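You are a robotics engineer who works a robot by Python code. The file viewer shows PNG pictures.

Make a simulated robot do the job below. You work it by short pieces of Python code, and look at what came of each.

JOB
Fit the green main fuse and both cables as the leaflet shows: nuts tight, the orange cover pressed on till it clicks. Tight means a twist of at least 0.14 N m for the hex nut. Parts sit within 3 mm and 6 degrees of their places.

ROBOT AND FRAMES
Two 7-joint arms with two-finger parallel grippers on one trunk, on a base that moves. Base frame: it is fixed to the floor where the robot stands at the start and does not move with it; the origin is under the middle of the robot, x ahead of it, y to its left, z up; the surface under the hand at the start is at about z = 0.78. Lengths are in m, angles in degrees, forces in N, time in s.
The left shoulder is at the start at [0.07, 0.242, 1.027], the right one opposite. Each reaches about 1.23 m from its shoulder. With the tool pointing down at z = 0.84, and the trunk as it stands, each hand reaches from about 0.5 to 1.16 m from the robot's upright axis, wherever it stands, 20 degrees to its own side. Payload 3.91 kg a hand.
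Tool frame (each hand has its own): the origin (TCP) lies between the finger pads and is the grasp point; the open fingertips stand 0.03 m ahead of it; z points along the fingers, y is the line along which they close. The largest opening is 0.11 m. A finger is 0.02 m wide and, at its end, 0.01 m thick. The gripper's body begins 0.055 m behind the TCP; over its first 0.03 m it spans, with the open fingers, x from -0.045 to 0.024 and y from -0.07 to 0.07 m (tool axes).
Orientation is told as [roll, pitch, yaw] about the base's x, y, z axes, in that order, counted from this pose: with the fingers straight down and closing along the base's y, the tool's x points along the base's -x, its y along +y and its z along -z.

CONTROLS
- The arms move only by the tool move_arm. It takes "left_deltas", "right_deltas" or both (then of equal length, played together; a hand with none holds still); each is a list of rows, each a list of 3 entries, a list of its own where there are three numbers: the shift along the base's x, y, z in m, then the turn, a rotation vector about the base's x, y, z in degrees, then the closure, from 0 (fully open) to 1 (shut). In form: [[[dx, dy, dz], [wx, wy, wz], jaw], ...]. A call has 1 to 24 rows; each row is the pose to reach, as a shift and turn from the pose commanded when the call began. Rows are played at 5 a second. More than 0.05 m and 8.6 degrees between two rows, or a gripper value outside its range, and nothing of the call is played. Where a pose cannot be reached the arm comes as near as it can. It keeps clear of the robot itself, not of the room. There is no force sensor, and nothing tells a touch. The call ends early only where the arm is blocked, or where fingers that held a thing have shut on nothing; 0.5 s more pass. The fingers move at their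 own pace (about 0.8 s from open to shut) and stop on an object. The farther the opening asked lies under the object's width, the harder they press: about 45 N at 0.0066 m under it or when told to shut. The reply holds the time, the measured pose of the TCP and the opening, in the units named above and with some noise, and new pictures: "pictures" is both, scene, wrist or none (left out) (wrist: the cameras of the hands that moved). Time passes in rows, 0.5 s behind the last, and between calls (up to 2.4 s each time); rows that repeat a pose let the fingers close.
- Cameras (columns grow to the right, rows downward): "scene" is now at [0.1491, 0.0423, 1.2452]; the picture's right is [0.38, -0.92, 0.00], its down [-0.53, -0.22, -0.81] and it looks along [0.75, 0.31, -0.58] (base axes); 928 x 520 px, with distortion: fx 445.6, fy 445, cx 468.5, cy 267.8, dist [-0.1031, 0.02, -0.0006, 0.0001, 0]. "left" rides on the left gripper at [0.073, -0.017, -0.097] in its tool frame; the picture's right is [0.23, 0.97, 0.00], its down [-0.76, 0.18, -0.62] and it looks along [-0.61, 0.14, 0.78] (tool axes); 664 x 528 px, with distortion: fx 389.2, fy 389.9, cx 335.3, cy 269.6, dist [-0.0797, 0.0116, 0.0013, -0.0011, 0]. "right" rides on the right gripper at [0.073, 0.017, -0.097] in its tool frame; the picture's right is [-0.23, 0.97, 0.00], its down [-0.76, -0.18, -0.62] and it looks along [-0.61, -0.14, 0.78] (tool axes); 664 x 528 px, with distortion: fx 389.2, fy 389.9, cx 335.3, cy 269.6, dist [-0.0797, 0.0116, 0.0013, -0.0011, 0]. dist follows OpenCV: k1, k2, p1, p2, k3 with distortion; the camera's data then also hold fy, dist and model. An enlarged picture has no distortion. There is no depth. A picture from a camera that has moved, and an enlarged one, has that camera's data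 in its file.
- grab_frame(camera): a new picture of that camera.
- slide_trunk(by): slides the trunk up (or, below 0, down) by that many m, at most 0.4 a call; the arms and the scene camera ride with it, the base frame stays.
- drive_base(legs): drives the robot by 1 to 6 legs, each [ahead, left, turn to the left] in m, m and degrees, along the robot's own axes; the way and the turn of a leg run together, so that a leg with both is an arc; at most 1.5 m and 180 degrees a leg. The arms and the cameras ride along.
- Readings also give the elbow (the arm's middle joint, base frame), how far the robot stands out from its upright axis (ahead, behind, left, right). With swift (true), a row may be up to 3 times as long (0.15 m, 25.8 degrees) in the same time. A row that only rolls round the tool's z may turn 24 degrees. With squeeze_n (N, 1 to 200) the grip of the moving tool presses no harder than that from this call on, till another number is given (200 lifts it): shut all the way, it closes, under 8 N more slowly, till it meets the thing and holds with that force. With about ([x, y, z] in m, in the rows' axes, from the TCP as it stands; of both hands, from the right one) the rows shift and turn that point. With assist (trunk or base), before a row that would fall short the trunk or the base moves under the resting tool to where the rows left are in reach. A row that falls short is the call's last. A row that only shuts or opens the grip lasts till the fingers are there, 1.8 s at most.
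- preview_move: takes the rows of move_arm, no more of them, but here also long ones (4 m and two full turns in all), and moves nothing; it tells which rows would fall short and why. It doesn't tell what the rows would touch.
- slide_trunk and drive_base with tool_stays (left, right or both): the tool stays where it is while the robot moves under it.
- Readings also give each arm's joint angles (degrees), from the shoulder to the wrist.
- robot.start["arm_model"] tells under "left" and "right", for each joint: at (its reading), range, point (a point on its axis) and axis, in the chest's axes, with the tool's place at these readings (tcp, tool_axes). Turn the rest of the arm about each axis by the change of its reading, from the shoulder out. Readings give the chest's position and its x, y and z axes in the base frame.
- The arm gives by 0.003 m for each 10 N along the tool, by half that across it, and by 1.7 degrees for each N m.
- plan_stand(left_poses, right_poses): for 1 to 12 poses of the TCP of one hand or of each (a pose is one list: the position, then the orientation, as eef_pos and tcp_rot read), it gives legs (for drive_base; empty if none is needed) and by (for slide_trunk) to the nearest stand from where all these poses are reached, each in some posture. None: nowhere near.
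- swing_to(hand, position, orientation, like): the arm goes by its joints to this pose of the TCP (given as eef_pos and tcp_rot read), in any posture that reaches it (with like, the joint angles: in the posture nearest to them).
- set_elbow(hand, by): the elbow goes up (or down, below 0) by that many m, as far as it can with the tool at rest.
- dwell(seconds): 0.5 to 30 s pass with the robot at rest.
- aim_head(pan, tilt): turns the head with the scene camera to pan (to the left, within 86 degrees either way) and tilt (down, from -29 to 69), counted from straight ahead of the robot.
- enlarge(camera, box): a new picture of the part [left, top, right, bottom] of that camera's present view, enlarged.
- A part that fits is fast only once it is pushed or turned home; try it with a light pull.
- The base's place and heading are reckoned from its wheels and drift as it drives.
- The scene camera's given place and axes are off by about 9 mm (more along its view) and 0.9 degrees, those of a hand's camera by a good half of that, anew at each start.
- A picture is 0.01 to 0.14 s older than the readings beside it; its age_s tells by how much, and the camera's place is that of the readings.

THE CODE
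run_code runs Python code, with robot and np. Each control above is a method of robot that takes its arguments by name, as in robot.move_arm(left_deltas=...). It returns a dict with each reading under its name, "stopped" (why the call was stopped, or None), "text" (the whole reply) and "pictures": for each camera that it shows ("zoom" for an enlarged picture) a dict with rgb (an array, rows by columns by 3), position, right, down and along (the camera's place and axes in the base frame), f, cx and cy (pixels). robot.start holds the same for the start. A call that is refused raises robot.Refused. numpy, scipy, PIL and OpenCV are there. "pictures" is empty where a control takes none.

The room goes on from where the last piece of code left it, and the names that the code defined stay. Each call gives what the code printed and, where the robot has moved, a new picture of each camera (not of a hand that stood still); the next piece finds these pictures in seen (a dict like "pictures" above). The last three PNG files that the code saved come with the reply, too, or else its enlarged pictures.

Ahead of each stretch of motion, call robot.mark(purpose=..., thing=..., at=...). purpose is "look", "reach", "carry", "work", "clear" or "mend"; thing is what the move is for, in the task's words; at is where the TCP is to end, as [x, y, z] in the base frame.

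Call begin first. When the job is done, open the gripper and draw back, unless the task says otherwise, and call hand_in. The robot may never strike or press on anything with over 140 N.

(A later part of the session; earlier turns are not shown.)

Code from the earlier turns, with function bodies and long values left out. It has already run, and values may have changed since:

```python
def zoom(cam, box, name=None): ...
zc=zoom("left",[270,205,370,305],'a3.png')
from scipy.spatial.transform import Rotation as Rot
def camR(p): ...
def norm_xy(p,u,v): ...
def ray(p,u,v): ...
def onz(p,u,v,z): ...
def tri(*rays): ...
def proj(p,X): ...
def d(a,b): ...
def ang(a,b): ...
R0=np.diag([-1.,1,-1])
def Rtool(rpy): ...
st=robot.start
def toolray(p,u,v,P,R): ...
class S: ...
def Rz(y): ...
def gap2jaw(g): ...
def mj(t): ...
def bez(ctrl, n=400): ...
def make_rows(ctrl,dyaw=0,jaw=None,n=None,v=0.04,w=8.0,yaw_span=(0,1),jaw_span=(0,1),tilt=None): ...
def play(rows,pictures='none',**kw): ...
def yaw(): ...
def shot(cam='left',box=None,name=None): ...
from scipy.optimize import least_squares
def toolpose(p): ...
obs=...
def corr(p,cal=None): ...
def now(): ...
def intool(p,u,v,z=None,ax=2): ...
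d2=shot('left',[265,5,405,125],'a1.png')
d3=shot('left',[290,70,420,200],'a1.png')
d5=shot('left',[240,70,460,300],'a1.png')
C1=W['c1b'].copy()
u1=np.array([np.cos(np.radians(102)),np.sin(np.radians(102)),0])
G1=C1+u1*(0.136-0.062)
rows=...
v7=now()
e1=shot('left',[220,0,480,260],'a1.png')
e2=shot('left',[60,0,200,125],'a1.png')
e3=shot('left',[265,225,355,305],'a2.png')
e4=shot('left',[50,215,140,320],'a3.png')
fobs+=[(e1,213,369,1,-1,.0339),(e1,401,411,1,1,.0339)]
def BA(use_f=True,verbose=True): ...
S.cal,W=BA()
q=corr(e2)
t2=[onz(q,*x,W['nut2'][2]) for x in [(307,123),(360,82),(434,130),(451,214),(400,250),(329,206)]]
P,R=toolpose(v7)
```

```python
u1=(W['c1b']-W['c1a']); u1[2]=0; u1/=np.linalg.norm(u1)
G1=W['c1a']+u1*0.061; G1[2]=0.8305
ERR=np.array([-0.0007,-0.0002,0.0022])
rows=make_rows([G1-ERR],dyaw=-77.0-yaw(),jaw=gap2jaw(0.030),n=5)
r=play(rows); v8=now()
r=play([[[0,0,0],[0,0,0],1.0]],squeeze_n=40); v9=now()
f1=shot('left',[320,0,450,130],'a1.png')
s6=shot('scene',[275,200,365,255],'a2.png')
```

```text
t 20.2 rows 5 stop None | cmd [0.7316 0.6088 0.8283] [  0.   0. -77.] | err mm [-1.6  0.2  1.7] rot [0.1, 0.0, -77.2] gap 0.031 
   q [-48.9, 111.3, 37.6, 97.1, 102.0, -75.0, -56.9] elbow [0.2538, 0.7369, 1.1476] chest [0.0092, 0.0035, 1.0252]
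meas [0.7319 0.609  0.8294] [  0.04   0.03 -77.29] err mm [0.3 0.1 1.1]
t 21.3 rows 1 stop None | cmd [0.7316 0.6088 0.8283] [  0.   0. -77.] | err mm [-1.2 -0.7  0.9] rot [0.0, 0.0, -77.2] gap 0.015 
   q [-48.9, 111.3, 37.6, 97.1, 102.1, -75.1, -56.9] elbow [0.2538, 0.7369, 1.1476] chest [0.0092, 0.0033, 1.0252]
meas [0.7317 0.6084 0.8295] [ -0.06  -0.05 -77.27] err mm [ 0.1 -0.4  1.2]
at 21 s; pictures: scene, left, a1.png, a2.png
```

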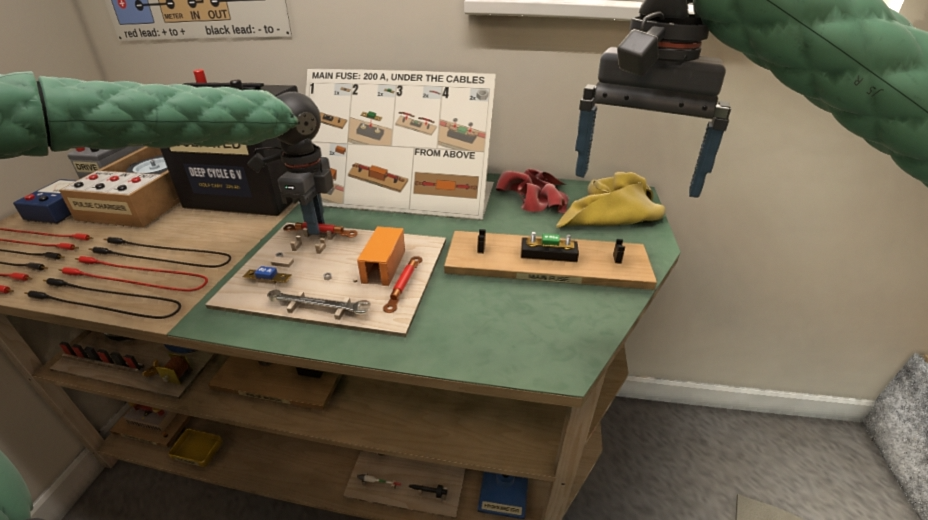

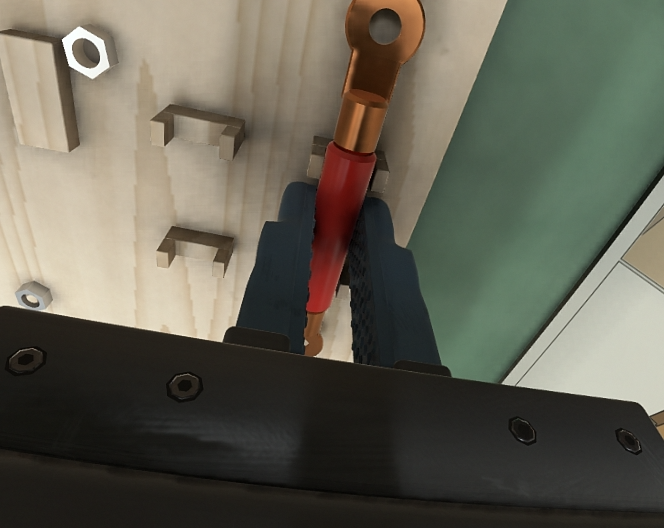

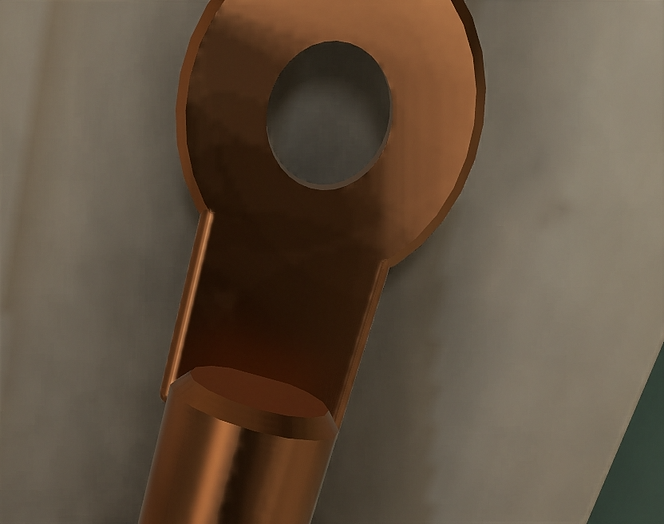

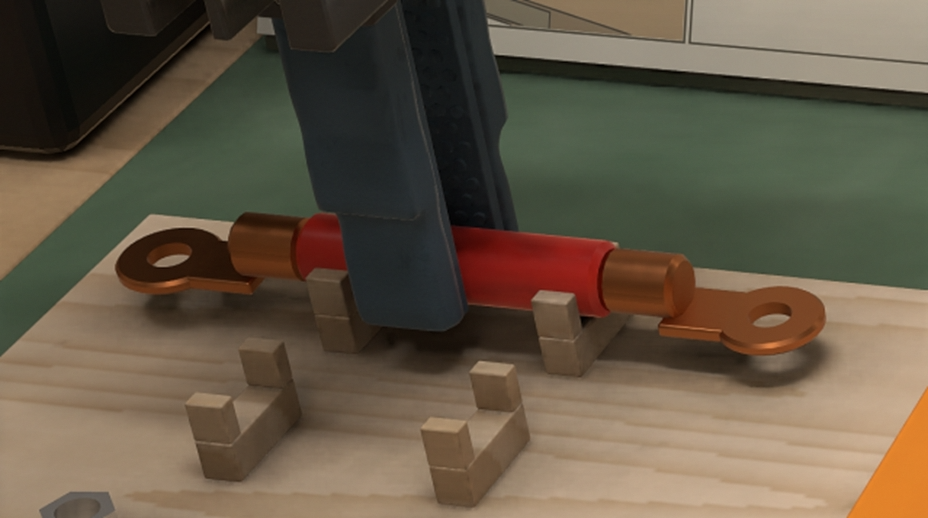

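```python
hC=intool(f1,329,115,0.028); print(hC,'dia',d(intool(f1,267,115,.028),intool(f1,391,115,.028)))
SL=np.array([0.8187,0.2002,0.8428]); SR=np.array([0.8352,0.1412,0.8428]); ub=(SR-SL)/np.linalg.norm(SR-SL); print(ang(SL,SR))
T=SR+ub*hC[0]; T[2]=0.883
robot.mark(purpose="carry",thing="first cable",at=[float(T[0]),float(T[1]),0.856])
P=S.P.copy()
rows=make_rows([P+[0,0,0.04],P+[0.003,-0.01,0.085],[0.79,0.36,0.93],T-ERR+[-0.008,0.03,0.035],T-ERR],dyaw=-74.4-yaw())
pv=robot.preview_move(left_deltas=rows)['text']; print(len(rows),pv); print(np.array([x[0] for x in rows])+P)
```

```text
[ 0.0623 -0.      0.028 ] dia 8.9
-74.4
23 left hand would fall short: row 19, 20, 21, 22, 23 (row 19: joint 1, 2 at its end (1 is at the shoulder); short by 0.025 m and 0.0 degrees; another posture of the arm reaches the last pose; with assist the robot looks for a place from which the rows are in reach)
[[0.7316 0.6088 0.8316]
 [0.7317 0.6086 0.8412]
 [0.732  0.6072 0.8563]
 [0.7335 0.6015 0.8755]
 [0.7374 0.5854 0.8935]
 [0.7434 0.5603 0.9052]
 [0.7504 0.5301 0.9126]
 [0.7582 0.4969 0.9174]
 [0.7663 0.4614 0.9206]
 [0.7748 0.4244 0.9225]
 [0.7834 0.3865 0.9235]
 [0.7921 0.3482 0.9237]
 [0.8006 0.3103 0.9233]
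 [0.8089 0.2732 0.9222]
 [0.8168 0.2375 0.9203]
 [0.8243 0.204  0.9176]
 [0.8312 0.1732 0.9138]
 [0.8375 0.1458 0.9089]
 [0.8428 0.1225 0.903 ]
 [0.8471 0.1039 0.8962]
 [0.8503 0.0909 0.8891]
 [0.8521 0.0836 0.8832]
 [0.8527 0.0814 0.8808]]
at 21 s; pictures: scene
```

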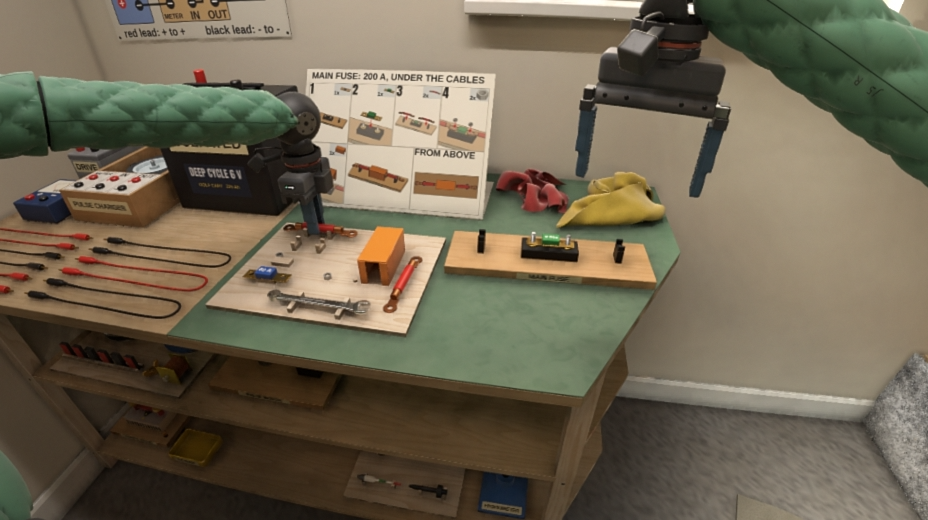

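```python
am=st['arm_model']['left']
def fk(q):
    R=np.eye(3); t=np.zeros(3); pts=[]
    for i in range(7):
        p=np.array(am['point'][i]); a=np.array(am['axis'][i]); a=a/np.linalg.norm(a)
        pts.append(R@p+t)
        Ri=Rot.from_rotvec(a*np.radians(q[i]-am['at'][i])).as_matrix()
        t=t+R@(p-Ri@p); R=R@Ri
    return R@np.array(am['tcp'])+t, R@np.array(am['tool_axes']).T, pts
CP=np.array(S.last['chest position']); CR=np.array(S.last['chest axes']).T
q0=np.array(S.last['left_joint angles']); p_,R_,_=fk(q0); print(CP+CR@p_, Rot.from_matrix(CR@R_@R0).as_euler('xyz',degrees=True))
lo,hi=np.array(am['range']).T
def ik(T,yw,qi,turn=0,shift=(0,0,0)):
    Rb=Rz(turn).as_matrix(); cp=Rb@CP+shift; cr=Rb@CR
    def f(q):
        p,R,_=fk(q); m=np.maximum(0,12-np.minimum(q-lo,hi-q))
        return np.r_[(cp+cr@p-T)*1000,Rot.from_matrix((cr@R)@(Rz(yw).as_matrix()@R0).T).as_rotvec(degrees=True)*3,(q-qi)*0.002,m*0.03]
    s=least_squares(f,np.clip(qi,lo+.1,hi-.1),bounds=(lo,hi)); return s.x.round(0), round(float(np.linalg.norm(s.fun[:3])),1), (cp+cr@fk(s.x)[2][3]).round(2)
for kw in [{},dict(shift=(0,0,-.1)),dict(turn=-8),dict(turn=-12),dict(shift=(0,-.12,0)),dict(shift=(0.08,-.08,0))]:
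    print(kw)
    for T_,y_ in [([.852,.081,.853],-74.4),([.835,.141,.86],0),([.639,.623,.82],-30)]: print('  ',ik(np.array(T_),y_,q0,**kw))
pr=st['pictures']['right']; print(onz(pr,10,15,0),onz(pr,10,15,.5),onz(pr,0,150,0),onz(pr,160,45,0))
print(robot.plan_stand(left_poses=[[.852,.081,.853,0,0,-74.4],[.639,.623,.82,0,0,-30]])['text'])
```

```text
[0.7248 0.6044 0.8372] [  0.3529   0.1503 -77.256 ]
{}
   (array([-66., 147.,  59.,  97., 108., -60., -18.]), 34.6, array([0.51, 0.51, 1.2 ]))
   (array([-66., 147.,  58.,  95., 109., -69.,  53.]), 5.9, array([0.51, 0.51, 1.2 ]))
   (array([-43.,  99.,  37., 106.,  94., -81.,  -8.]), 0.0, array([0.17, 0.77, 1.08]))
{'shift': (0, 0, -0.1)}
   (array([-66., 147.,  69.,  93., 109., -73., -19.]), 22.9, array([0.51, 0.51, 1.1 ]))
   (array([-64., 147.,  65.,  92., 112., -80.,  52.]), 0.0, array([0.5 , 0.51, 1.12]))
   (array([-37.,  99.,  40., 106.,  98., -91.,  -8.]), 0.0, array([0.16, 0.77, 1.  ]))
{'turn': -8}
   (array([-62., 146.,  50.,  94., 113., -67., -19.]), 0.0, array([0.56, 0.45, 1.22]))
   (array([-58., 141.,  47.,  99., 113., -67.,  53.]), 0.0, array([0.53, 0.49, 1.23]))
   (array([-47.,  82.,  50., 109.,  86., -94.,  -9.]), 0.0, array([0.16, 0.77, 0.97]))
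{'turn': -12}
   (array([-59., 142.,  47.,  97., 113., -66., -18.]), 0.0, array([0.57, 0.45, 1.23]))
   (array([-55., 136.,  43., 101., 112., -66.,  54.]), 0.0, array([0.54, 0.5 , 1.24]))
   (array([-50.,  75.,  57., 110.,  83., -99., -10.]), 0.0, array([0.16, 0.76, 0.94]))
{'shift': (0, -0.12, 0)}
   (array([-63., 147.,  51.,  91., 114., -68., -29.]), 0.0, array([0.5 , 0.39, 1.22]))
   (array([-59., 142.,  47.,  94., 114., -67.,  42.]), 0.0, array([0.47, 0.43, 1.23]))
   (array([-43.,  95.,  38.,  95.,  93., -84., -22.]), 0.0, array([0.14, 0.66, 1.06]))
{'shift': (0.08, -0.08, 0)}
   (array([-61., 145.,  52., 103., 110., -66., -18.]), 0.0, array([0.57, 0.45, 1.23]))
   (array([-57., 140.,  49., 106., 110., -66.,  53.]), 0.0, array([0.53, 0.49, 1.24]))
   (array([-46.,  84.,  49., 108.,  86., -93., -17.]), 0.0, array([0.15, 0.7 , 0.98]))
[ 0.4265 -0.7939  0.    ] [ 0.4868 -0.4247  0.5   ] [ 0.7402 -1.0931  0.    ] [ 0.6068 -0.4308  0.    ]
legs: []
by: 0.0
at 21 s; pictures: scene
```

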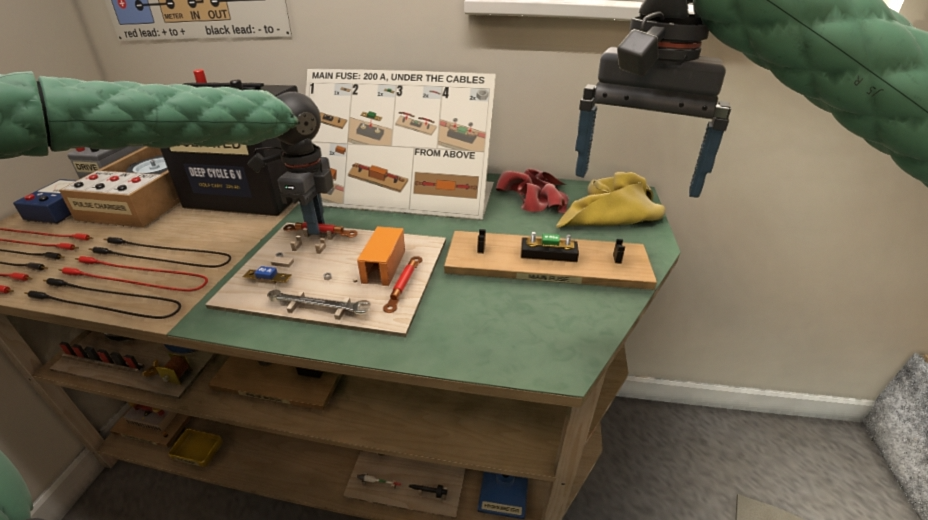

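```python
P=S.P.copy()
rows=make_rows([P+[0,0,0.04],P+[0.003,-0.01,0.085],[0.765,0.45,0.925],[0.80,0.29,0.925]],dyaw=-65.4-yaw())
print(robot.preview_move(left_deltas=rows)['text'])
r=play(rows); v10=now(); g0=shot('left',[180,130,420,350],'a1.png')
r=robot.drive_base(legs=[[0,0,-9]]); print(r['text']); S.last=r
v11=now()
```

```text
every row is in reach
t 24.6 rows 15 stop None | cmd [0.8   0.29  0.925] [  0.    0.  -65.4] | err mm [-1.2 -1.1  1. ] rot [-0.1, 0.0, -65.6] gap 0.015 
   q [-51.7, 137.4, 46.7, 100.0, 115.1, -71.7, -22.6] elbow [0.4125, 0.5896, 1.2655] chest [0.0107, 0.0013, 1.0267]
meas [0.7978 0.2891 0.9279] [ -0.13   0.01 -65.42] err mm [-2.2 -0.9  2.9]
clock: 26.1
left_eef_pos: [0.834, 0.1603, 0.9264]
left_tcp_rot: [-0.1, 0.1, -74.5]
left_finger_gap: 0.015
left_joint angles: [-51.7, 137.4, 46.7, 100.0, 115.1, -71.7, -22.6]
left_elbow: [0.5004, 0.515, 1.2643]
right_eef_pos: [0.6397, -0.0524, 1.0695]
right_tcp_rot: [0.0, 0.2, -9.0]
right_finger_gap: 0.11
right_joint angles: [90.5, 20.6, -63.2, 108.0, -81.2, 115.3, -90.6]
right_elbow: [0.5176, -0.4891, 1.0476]
trunk travel left (down, up): [-0.472, 0.468]
robot x, y, heading: [-0.0022, 0.0009, -9.0]
stands out: [0.864, 0.27, 0.691, 0.486]
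chest position: [0.0118, -0.0012, 1.026]
chest axes: [[0.9876, -0.1565, -0.0105], [0.1565, 0.9877, -0.0015], [0.0106, -0.0002, 0.9999]]
head pan, tilt: [22.6, 35.0]
meas [0.8351 0.1597 0.9268] [ -0.18   0.04 -74.55] err mm [  35.1 -130.3    1.8]
at 26 s; pictures: scene, right, left, a1.png
```

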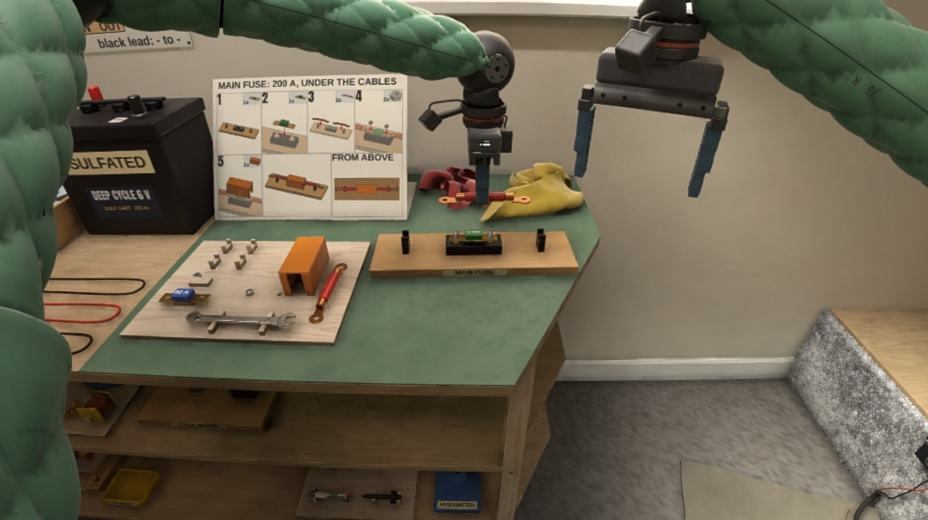

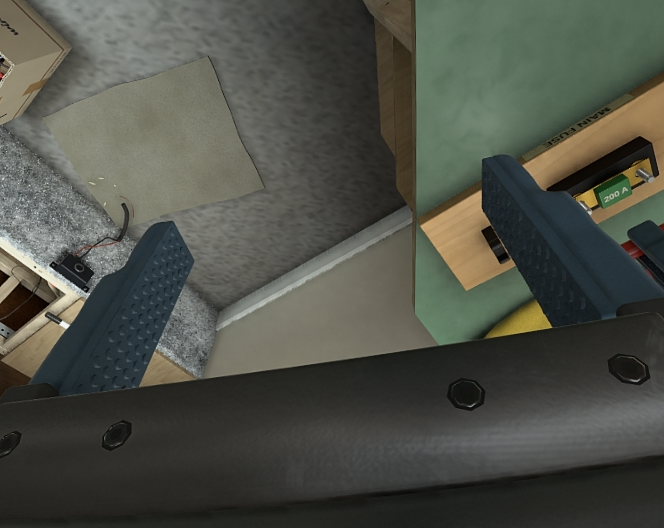

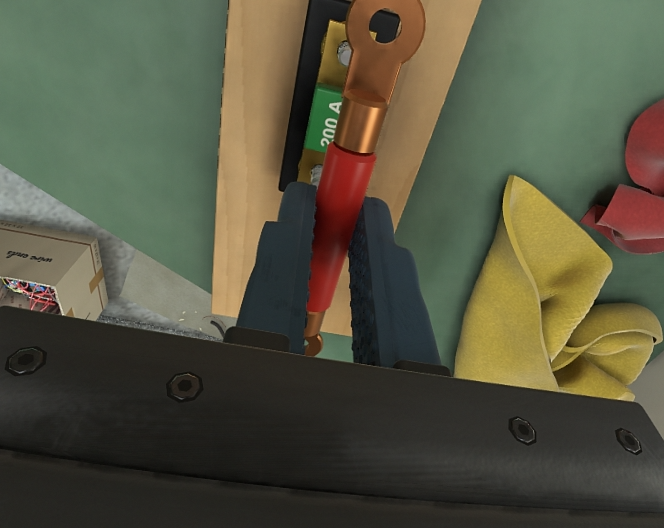

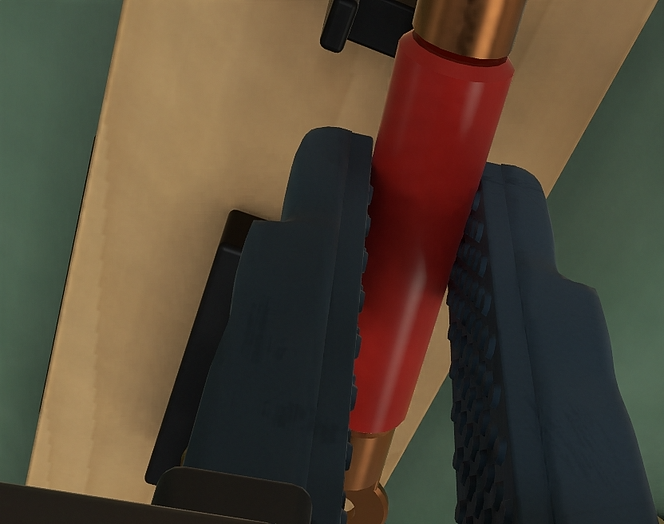

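```python
S.P=(S.Pm+np.array(S.last['left_eef_pos']))/2-ERR; S.R=Rz(-74.4)
g1=shot('left',[260,0,420,200],'a1.png')
s7=shot('scene',[390,180,560,275],'a2.png')
print(proj(corr(g1),SL),proj(corr(g1),SR))
```

```text
[348.2361 160.8966] [273.4895 492.4414]
at 26 s; pictures: a1.png, a2.png
```

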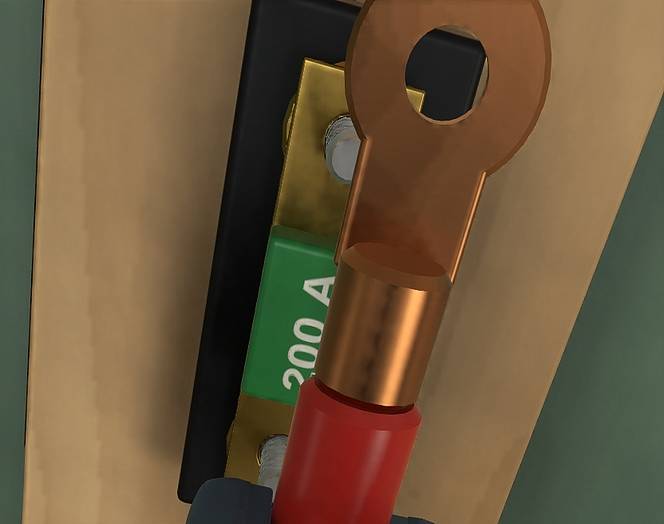

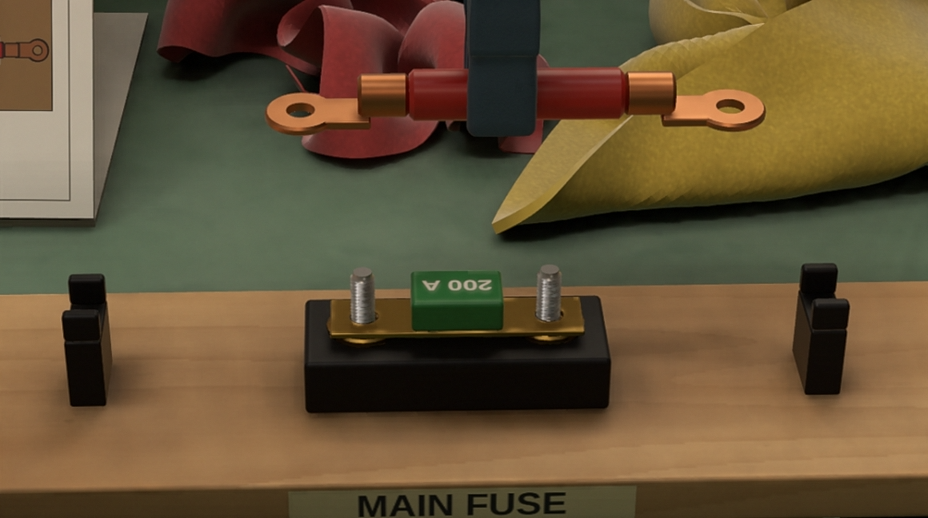

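```python
oL=proj(s7,SL)-[361,271]; oR=proj(s7,SR)-[549,269]; print(oL,oR)
P,R=toolpose(g1); print(proj(s7,P+R@hC)-[297,110],proj(s7,P+R@(hC-[.135,0,0]))-[728,107])
for nm,pts,o in [('L',[(87,277),(80,313)],oL+(oL-oR)*1.5),('R',[(819,267),(831,302)],oR+(oR-oL)*1.5)]:
    a,b=[onz(s7,*(np.array(x)+o),0.837) for x in pts]; print(nm,a,b,(a+b)/2,d(a,b),ang(SL,(a+b)/2))
T[2]=0.8815
rows=make_rows([T-ERR+[-0.004,0.015,0.035],T-ERR])
print(robot.preview_move(left_deltas=rows+[[list(np.array(rows[-1][0])-[0,0,.028]),[0,0,0],1.0]])['text'])
r=play(rows); v12=now()
g2=shot('left',[320,0,450,130],'a1.png')
s8=shot('scene',[470,205,570,265],'a2.png')
```

```text
[ -5.8589 -10.2328] [ -7.6331 -12.0408]
[-5.4397 -9.384 ] [-11.099  -13.4728]
L [0.802  0.2889 0.837 ] [0.7799 0.2832 0.837 ] [0.791 0.286 0.837] 22.8 107.9
R [0.8686 0.0566 0.837 ] [0.8468 0.0503 0.837 ] [0.8577 0.0534 0.837 ] 22.7 -75.1
every row is in reach
t 27.9 rows 4 stop None | cmd [0.8527 0.0814 0.8793] [  0.    0.  -74.4] | err mm [-0.2  0.1  0.3] rot [-0.2, 0.0, -74.5] gap 0.015 
   q [-57.3, 145.4, 47.9, 96.2, 115.7, -67.3, -19.0] elbow [0.5469, 0.4485, 1.2551] chest [0.012, -0.001, 1.026]
meas [0.8525 0.0816 0.8801] [ -0.16   0.03 -74.52] err mm [-0.2  0.2  0.8]
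at 28 s; pictures: scene, left, a1.png, a2.png
```

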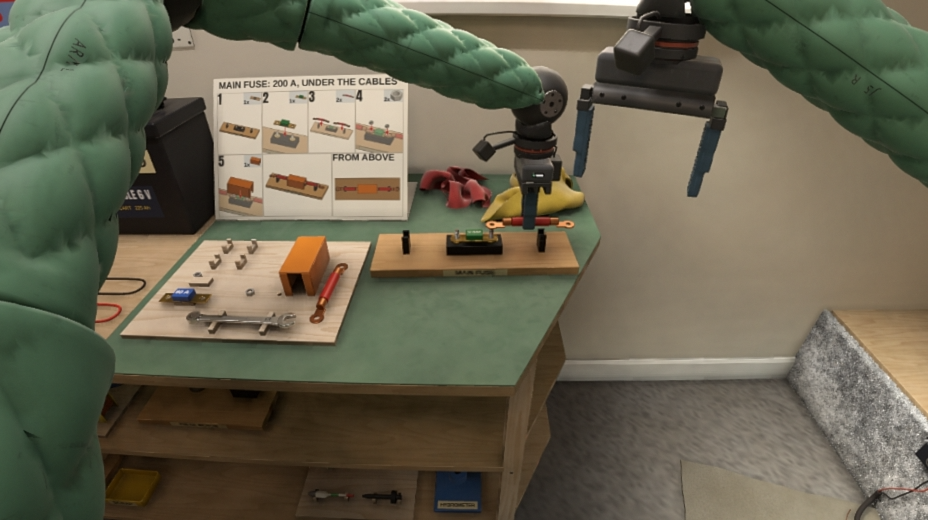

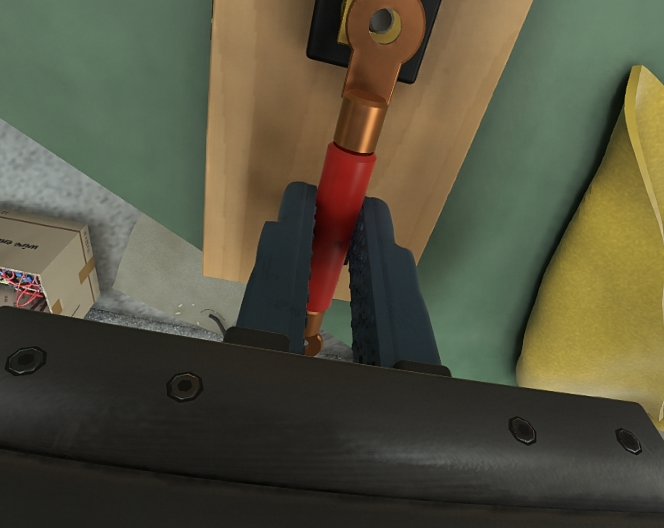

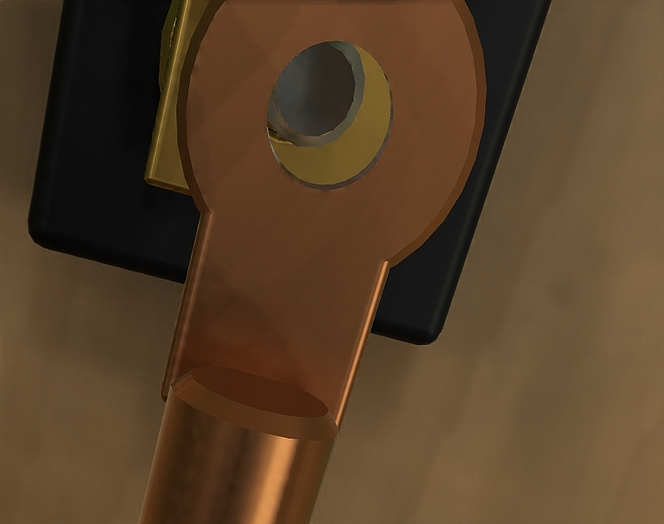

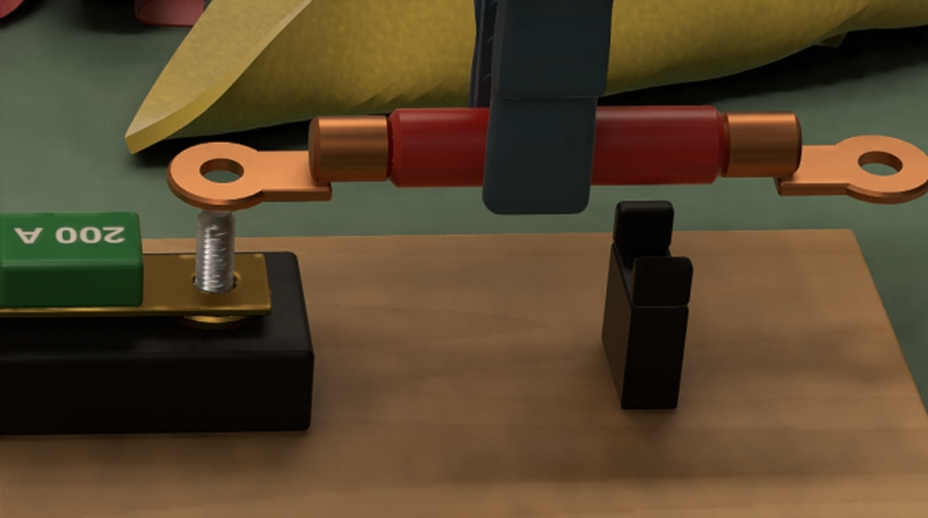

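```python
q=corr(v12)
a,b=onz(q,213,0,.801),onz(q,204,277,.801); c_,d_=onz(q,531,0,.801),onz(q,398,229,.801); print(a,b,c_,d_,ang(a,b),ang(c_,d_))
P,R=toolpose(g2); H=P+R@intool(g2,330,115,.028); Xs=onz(corr(g2),314,89,.8428); print(H,Xs,(Xs-H)*1000)
print([ (R.T@(x-P)).round(4) for x in (a,b,c_,d_,Xs)])
print(proj(s8,H)-[221,170], proj(s8,[Xs[0],Xs[1],.8248])-[214,282])
```

```text
[0.7808 0.1165 0.801 ] [ 0.8201 -0.017   0.801 ] [0.8863 0.1763 0.801 ] [0.9    0.0649 0.801 ] -73.6 -83.0
[0.8358 0.1417 0.8521] [0.8352 0.1422 0.8428] [-0.6962  0.5369 -9.3474]
[array([ 0.0528, -0.0596,  0.0793]), array([-0.0864, -0.0574,  0.0792]), array([0.0822, 0.0581, 0.079 ]), array([-0.0289,  0.0415,  0.079 ]), array([ 0.063 , -0.0005,  0.0373])]
[-17.994  -20.7146] [-17.4483 -17.8183]
at 28 s; pictures: none, as the robot has not moved
```

```python
rows=[[[-0.0002,0.0007,z],[0,0,0.5],1.0] for z in (-0.002,-0.005,-0.008,-0.012,-0.017,-0.021,-0.0245)]
r=play(rows); v13=now()
g3=shot('left',[320,0,450,130],'a1.png')
s9=shot('scene',[470,205,570,265],'a2.png')
```

```text
t 29.5 rows 7 stop None | cmd [0.8525 0.0821 0.8548] [  0.    0.  -73.9] | err mm [-0.1  0.2  2.4] rot [-0.2, 0.2, -74.1] gap 0.015 
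   q [-58.5, 145.6, 47.2, 96.3, 114.9, -65.7, -18.2] elbow [0.5515, 0.4455, 1.2441] chest [0.0119, -0.001, 1.0261]
meas [0.8517 0.0823 0.8581] [ -0.1    0.23 -74.13] err mm [-0.8  0.2  3.3]
at 30 s; pictures: scene, left, a1.png, a2.png
```

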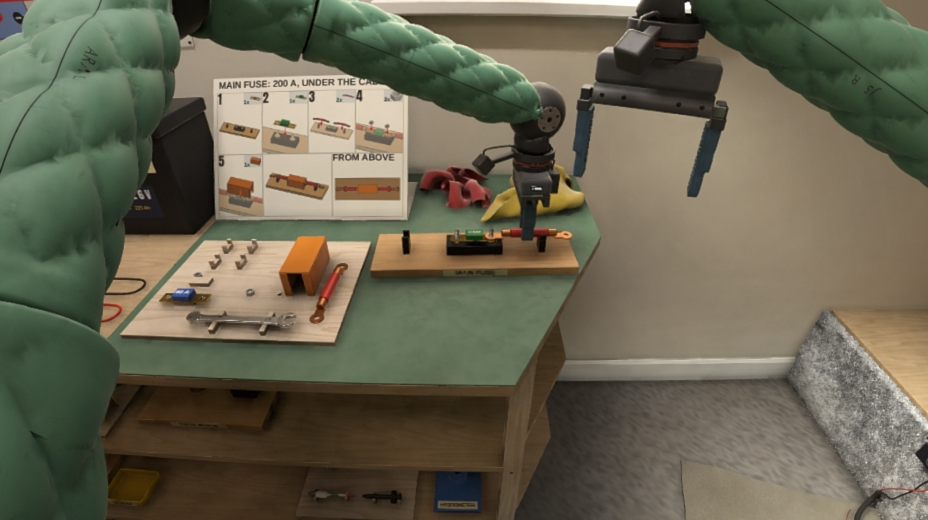

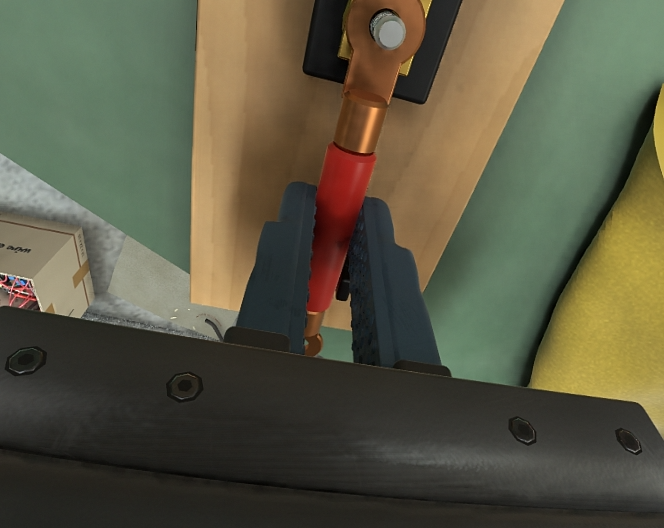

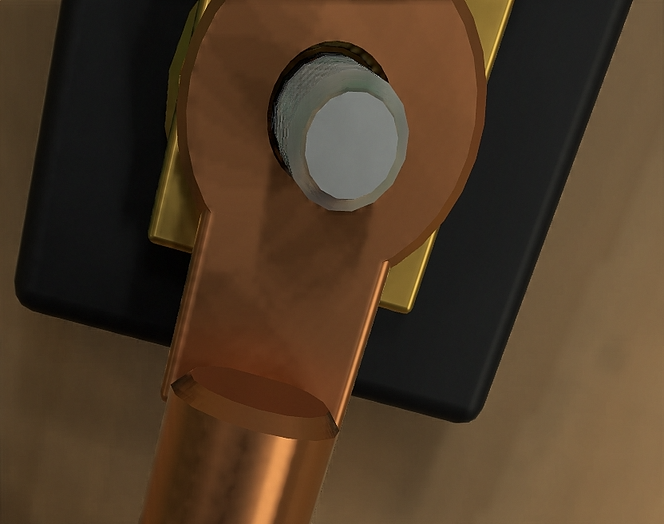

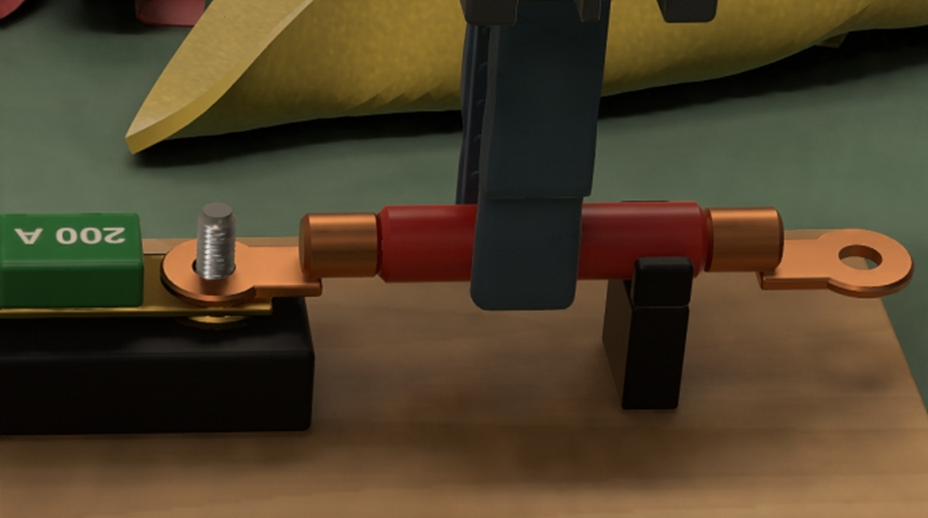

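```python
robot.mark(purpose="work",thing="first cable",at=[0.852,0.082,0.855])
r=play([[[0,0,-0.0025],[0,0,0],1.0]]); v14=now()
g4=shot('left',[320,0,450,130],'a1.png')
s10=shot('scene',[470,205,570,265],'a2.png')
```

```text
t 30.2 rows 1 stop None | cmd [0.8525 0.0821 0.8523] [  0.    0.  -73.9] | err mm [-0.2  0.1  4.8] rot [-0.2, 0.2, -74.1] gap 0.015 
   q [-58.6, 145.7, 47.2, 96.2, 114.9, -65.8, -18.3] elbow [0.5519, 0.4447, 1.2468] chest [0.0093, -0.0009, 1.0254]
meas [0.8516 0.0823 0.858 ] [ -0.14   0.28 -74.16] err mm [-0.9  0.2  5.7]
at 30 s; pictures: scene, a1.png, a2.png
```

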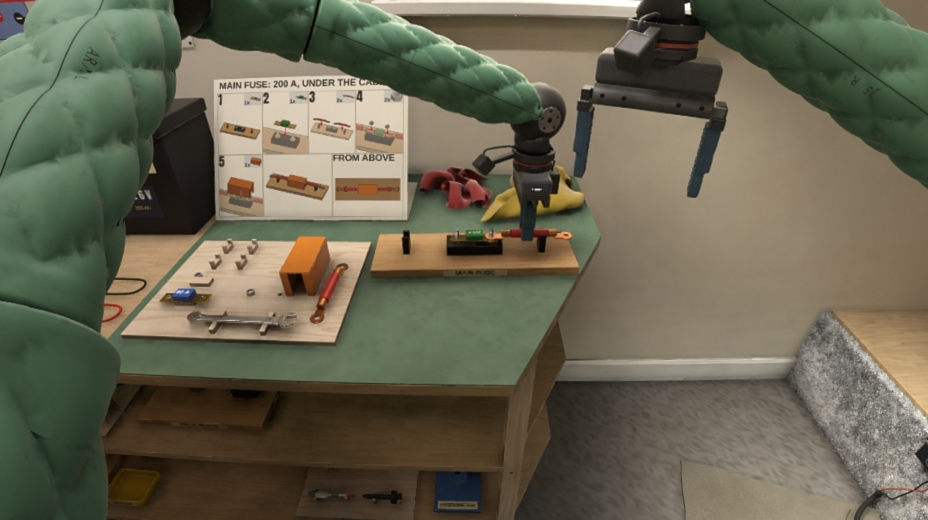

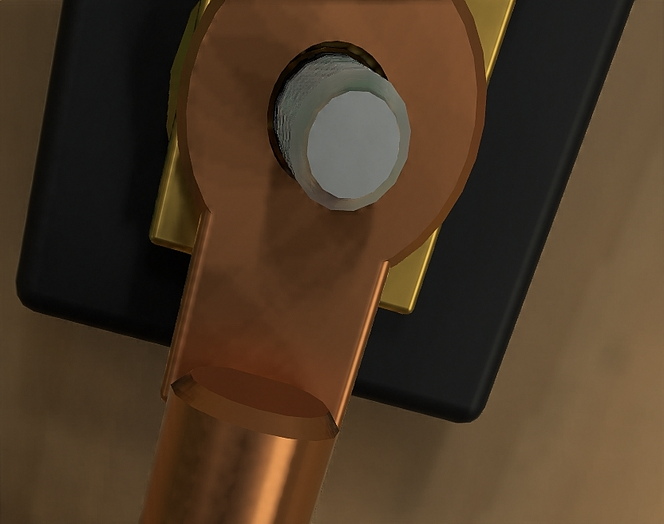

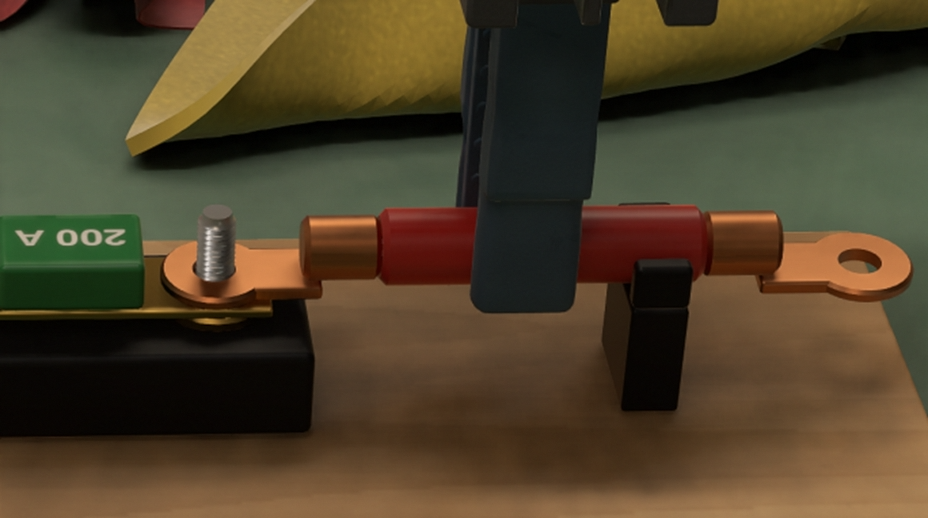

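```python
robot.mark(purpose="clear",thing="first cable",at=[0.852,0.082,0.90])
r=play([[[0,0,0.004],[0,0,0],gap2jaw(0.027)]])
ERR=np.array([-0.0004,0.0,0.0012])
u2=np.array([np.cos(np.radians(10)),np.sin(np.radians(10)),0]); G2=W['c2a']+u2*0.041; G2[2]=0.878
robot.mark(purpose="reach",thing="second cable",at=[float(G2[0]),float(G2[1]),0.822])
P=S.P.copy()
rows=make_rows([P+[0,0,0.035],P+[-0.005,0.005,0.06],[0.74,0.22,0.925],G2+[0.008,-0.015,0.035],G2-ERR],dyaw=10-yaw(),yaw_span=(0.1,1))
print(robot.preview_move(left_deltas=rows)['text'])
r=play(rows); v15=now()
h1=shot('left',[240,20,520,300],'a1.png')
s11=shot('scene',[470,205,570,265],'a2.png')
```

```text
t 31.6 rows 1 stop None | cmd [0.8525 0.0821 0.8563] [  0.    0.  -73.9] | err mm [-1.9 -0.5  2.7] rot [0.1, 0.1, -73.9] gap 0.0269 
   q [-58.3, 145.6, 47.1, 96.6, 114.7, -65.6, -18.0] elbow [0.555, 0.4453, 1.2497] chest [0.0118, 0.0005, 1.0249]
every row is in reach
t 35.5 rows 18 stop None | cmd [0.6367 0.3666 0.8768] [ 0.  0. 10.] | err mm [-1.8 -1.   2.8] rot [0.1, 0.1, 10.0] gap 0.0269 
   q [-20.5, 110.4, 16.3, 126.0, 102.3, -74.5, 59.8] elbow [0.2872, 0.7098, 1.1998] chest [0.0097, 0.0022, 1.0265]
meas [0.6366 0.3653 0.879 ] [ 0.1  -0.01  9.86] err mm [-0.1 -1.3  2.2]
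at 36 s; pictures: scene, left, a1.png, a2.png
```

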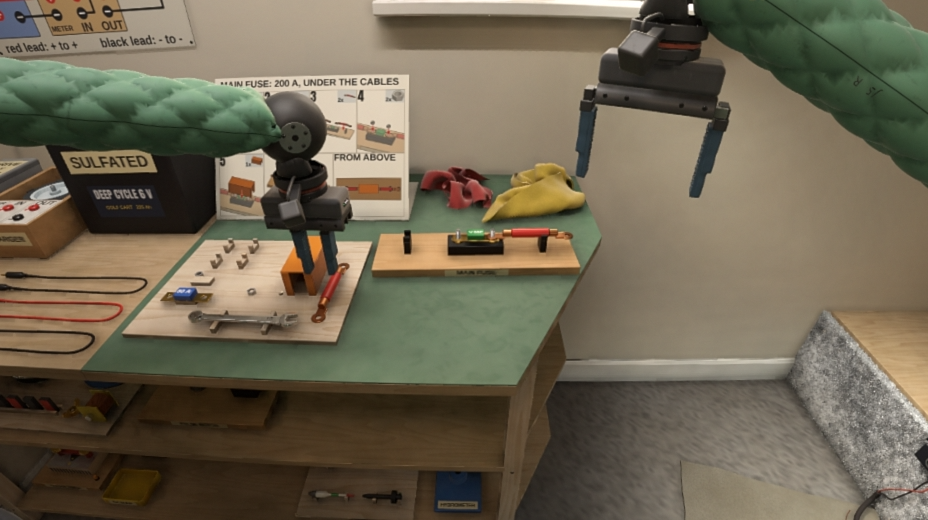

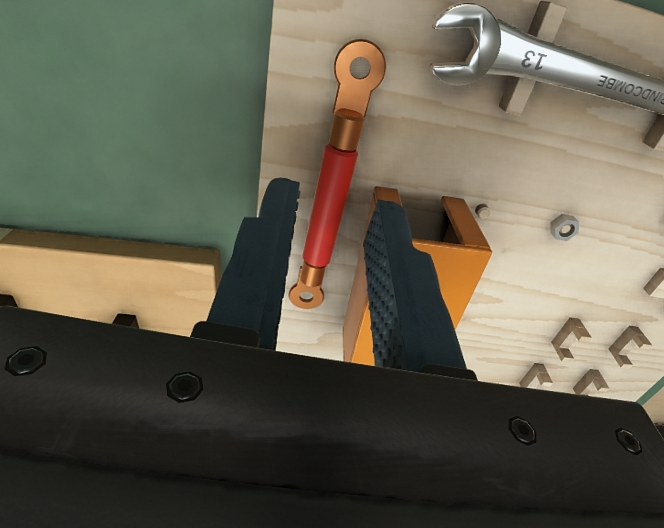

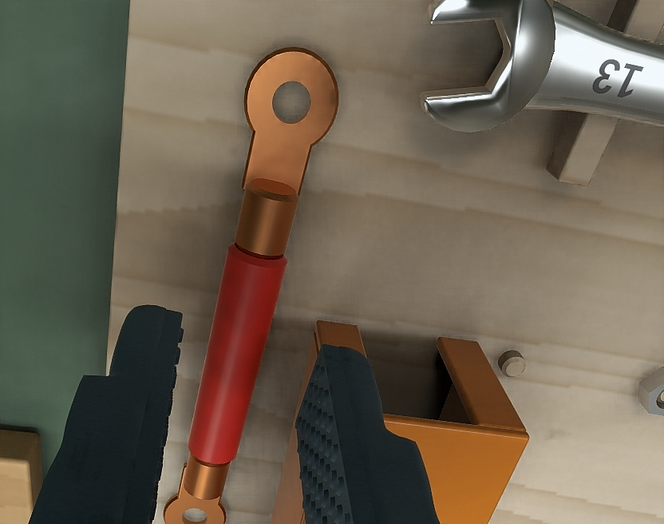

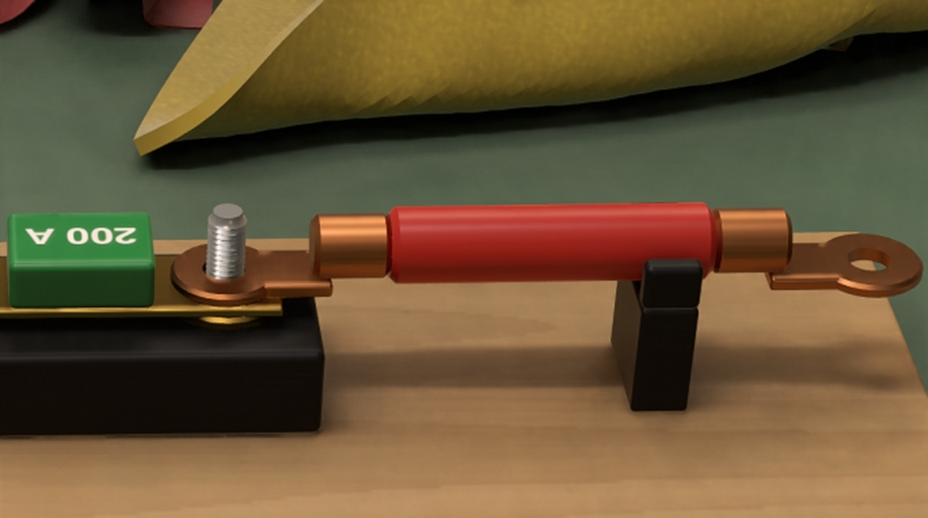

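```python
h2=shot('left',[460,175,600,275],'a1.png'); h3=shot('left',[265,255,355,325],'a2.png')
q=corr(h1); a=onz(q,291,102,.7922); print('c2a',a, 'cover corners',onz(q,315,320,.7893),onz(q,476,340,.7893),onz(q,529,434,.8365))
print('sleeve start',onz(q,259,255,.803))
```

```text
c2a [0.5964 0.3604 0.7922] cover corners [0.6454 0.3917 0.7893] [0.6323 0.4385 0.7893] [0.6325 0.4393 0.8365]
sleeve start [0.6294 0.3666 0.803 ]
at 36 s; pictures: a1.png, a2.png
```

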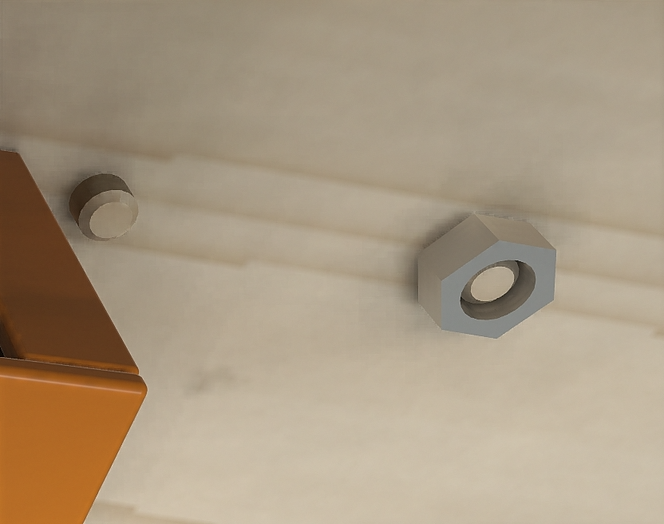

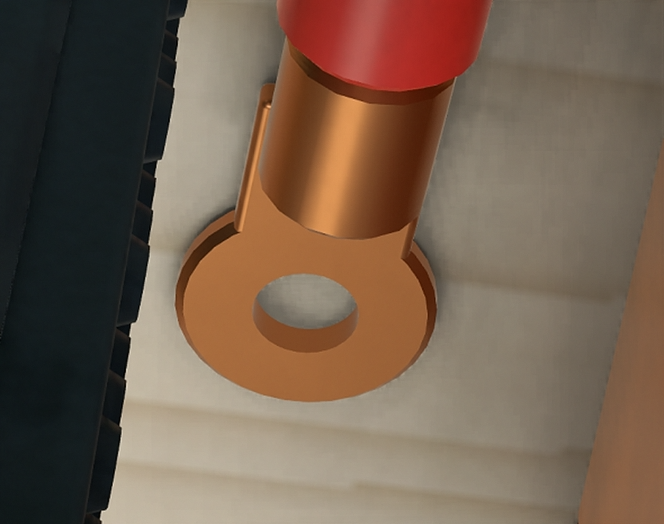

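```python
b=onz(corr(h3),305.5,313,.7922); print(b,d(a,b),ang(a,b))
print('nut1 now',onz(corr(h2),498,289.5,.7959),W['nut1'],'peg',onz(corr(h2),111,220,.7946),W['peg'])
u2=(b-a)/np.linalg.norm(b-a); G2=a+u2*0.0408; G2[2]=0.8208
err=np.array([-0.0005,-0.0011,0.0020])
rows=make_rows([G2-err],dyaw=ang(a,b)-9.9,jaw=gap2jaw(0.023),n=6)
r=play(rows); v16=now()
r=play([[[0,0,0],[0,0,0],1.0]],squeeze_n=45); v17=now()
i1=shot('left',[300,40,440,180],'a1.png')
s12=shot('scene',[270,240,380,330],'a2.png')
```

```text
[0.7292 0.3861 0.7922] 135.3 11.0
nut1 now [0.6227 0.5004 0.7959] [0.6227 0.5003 0.7959] peg [0.6339 0.4516 0.7946] [0.6339 0.4518 0.7946]
t 37.1 rows 6 stop None | cmd [0.637  0.3692 0.8188] [ 0.   0.  11.1] | err mm [-0.7  0.3  1.3] rot [0.1, 0.3, 10.9] gap 0.0239 
   q [-26.0, 110.7, 14.8, 126.0, 97.9, -69.1, 61.8] elbow [0.3045, 0.709, 1.1882] chest [0.0098, 0.0022, 1.0264]
meas [0.6369 0.3673 0.8193] [ 0.16  0.26 10.78] err mm [-0.1 -2.   0.5]
t 37.9 rows 1 stop None | cmd [0.637  0.3692 0.8188] [ 0.   0.  11.1] | err mm [-0.3  0.4  1.4] rot [0.0, 0.3, 10.9] gap 0.0147 
   q [-26.1, 110.7, 14.8, 126.0, 98.0, -69.1, 61.7] elbow [0.3045, 0.709, 1.1882] chest [0.0097, 0.0022, 1.0264]
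meas [0.6372 0.3675 0.8195] [ 0.12  0.3  10.77] err mm [ 0.2 -1.8  0.7]
at 38 s; pictures: scene, left, a1.png, a2.png
```

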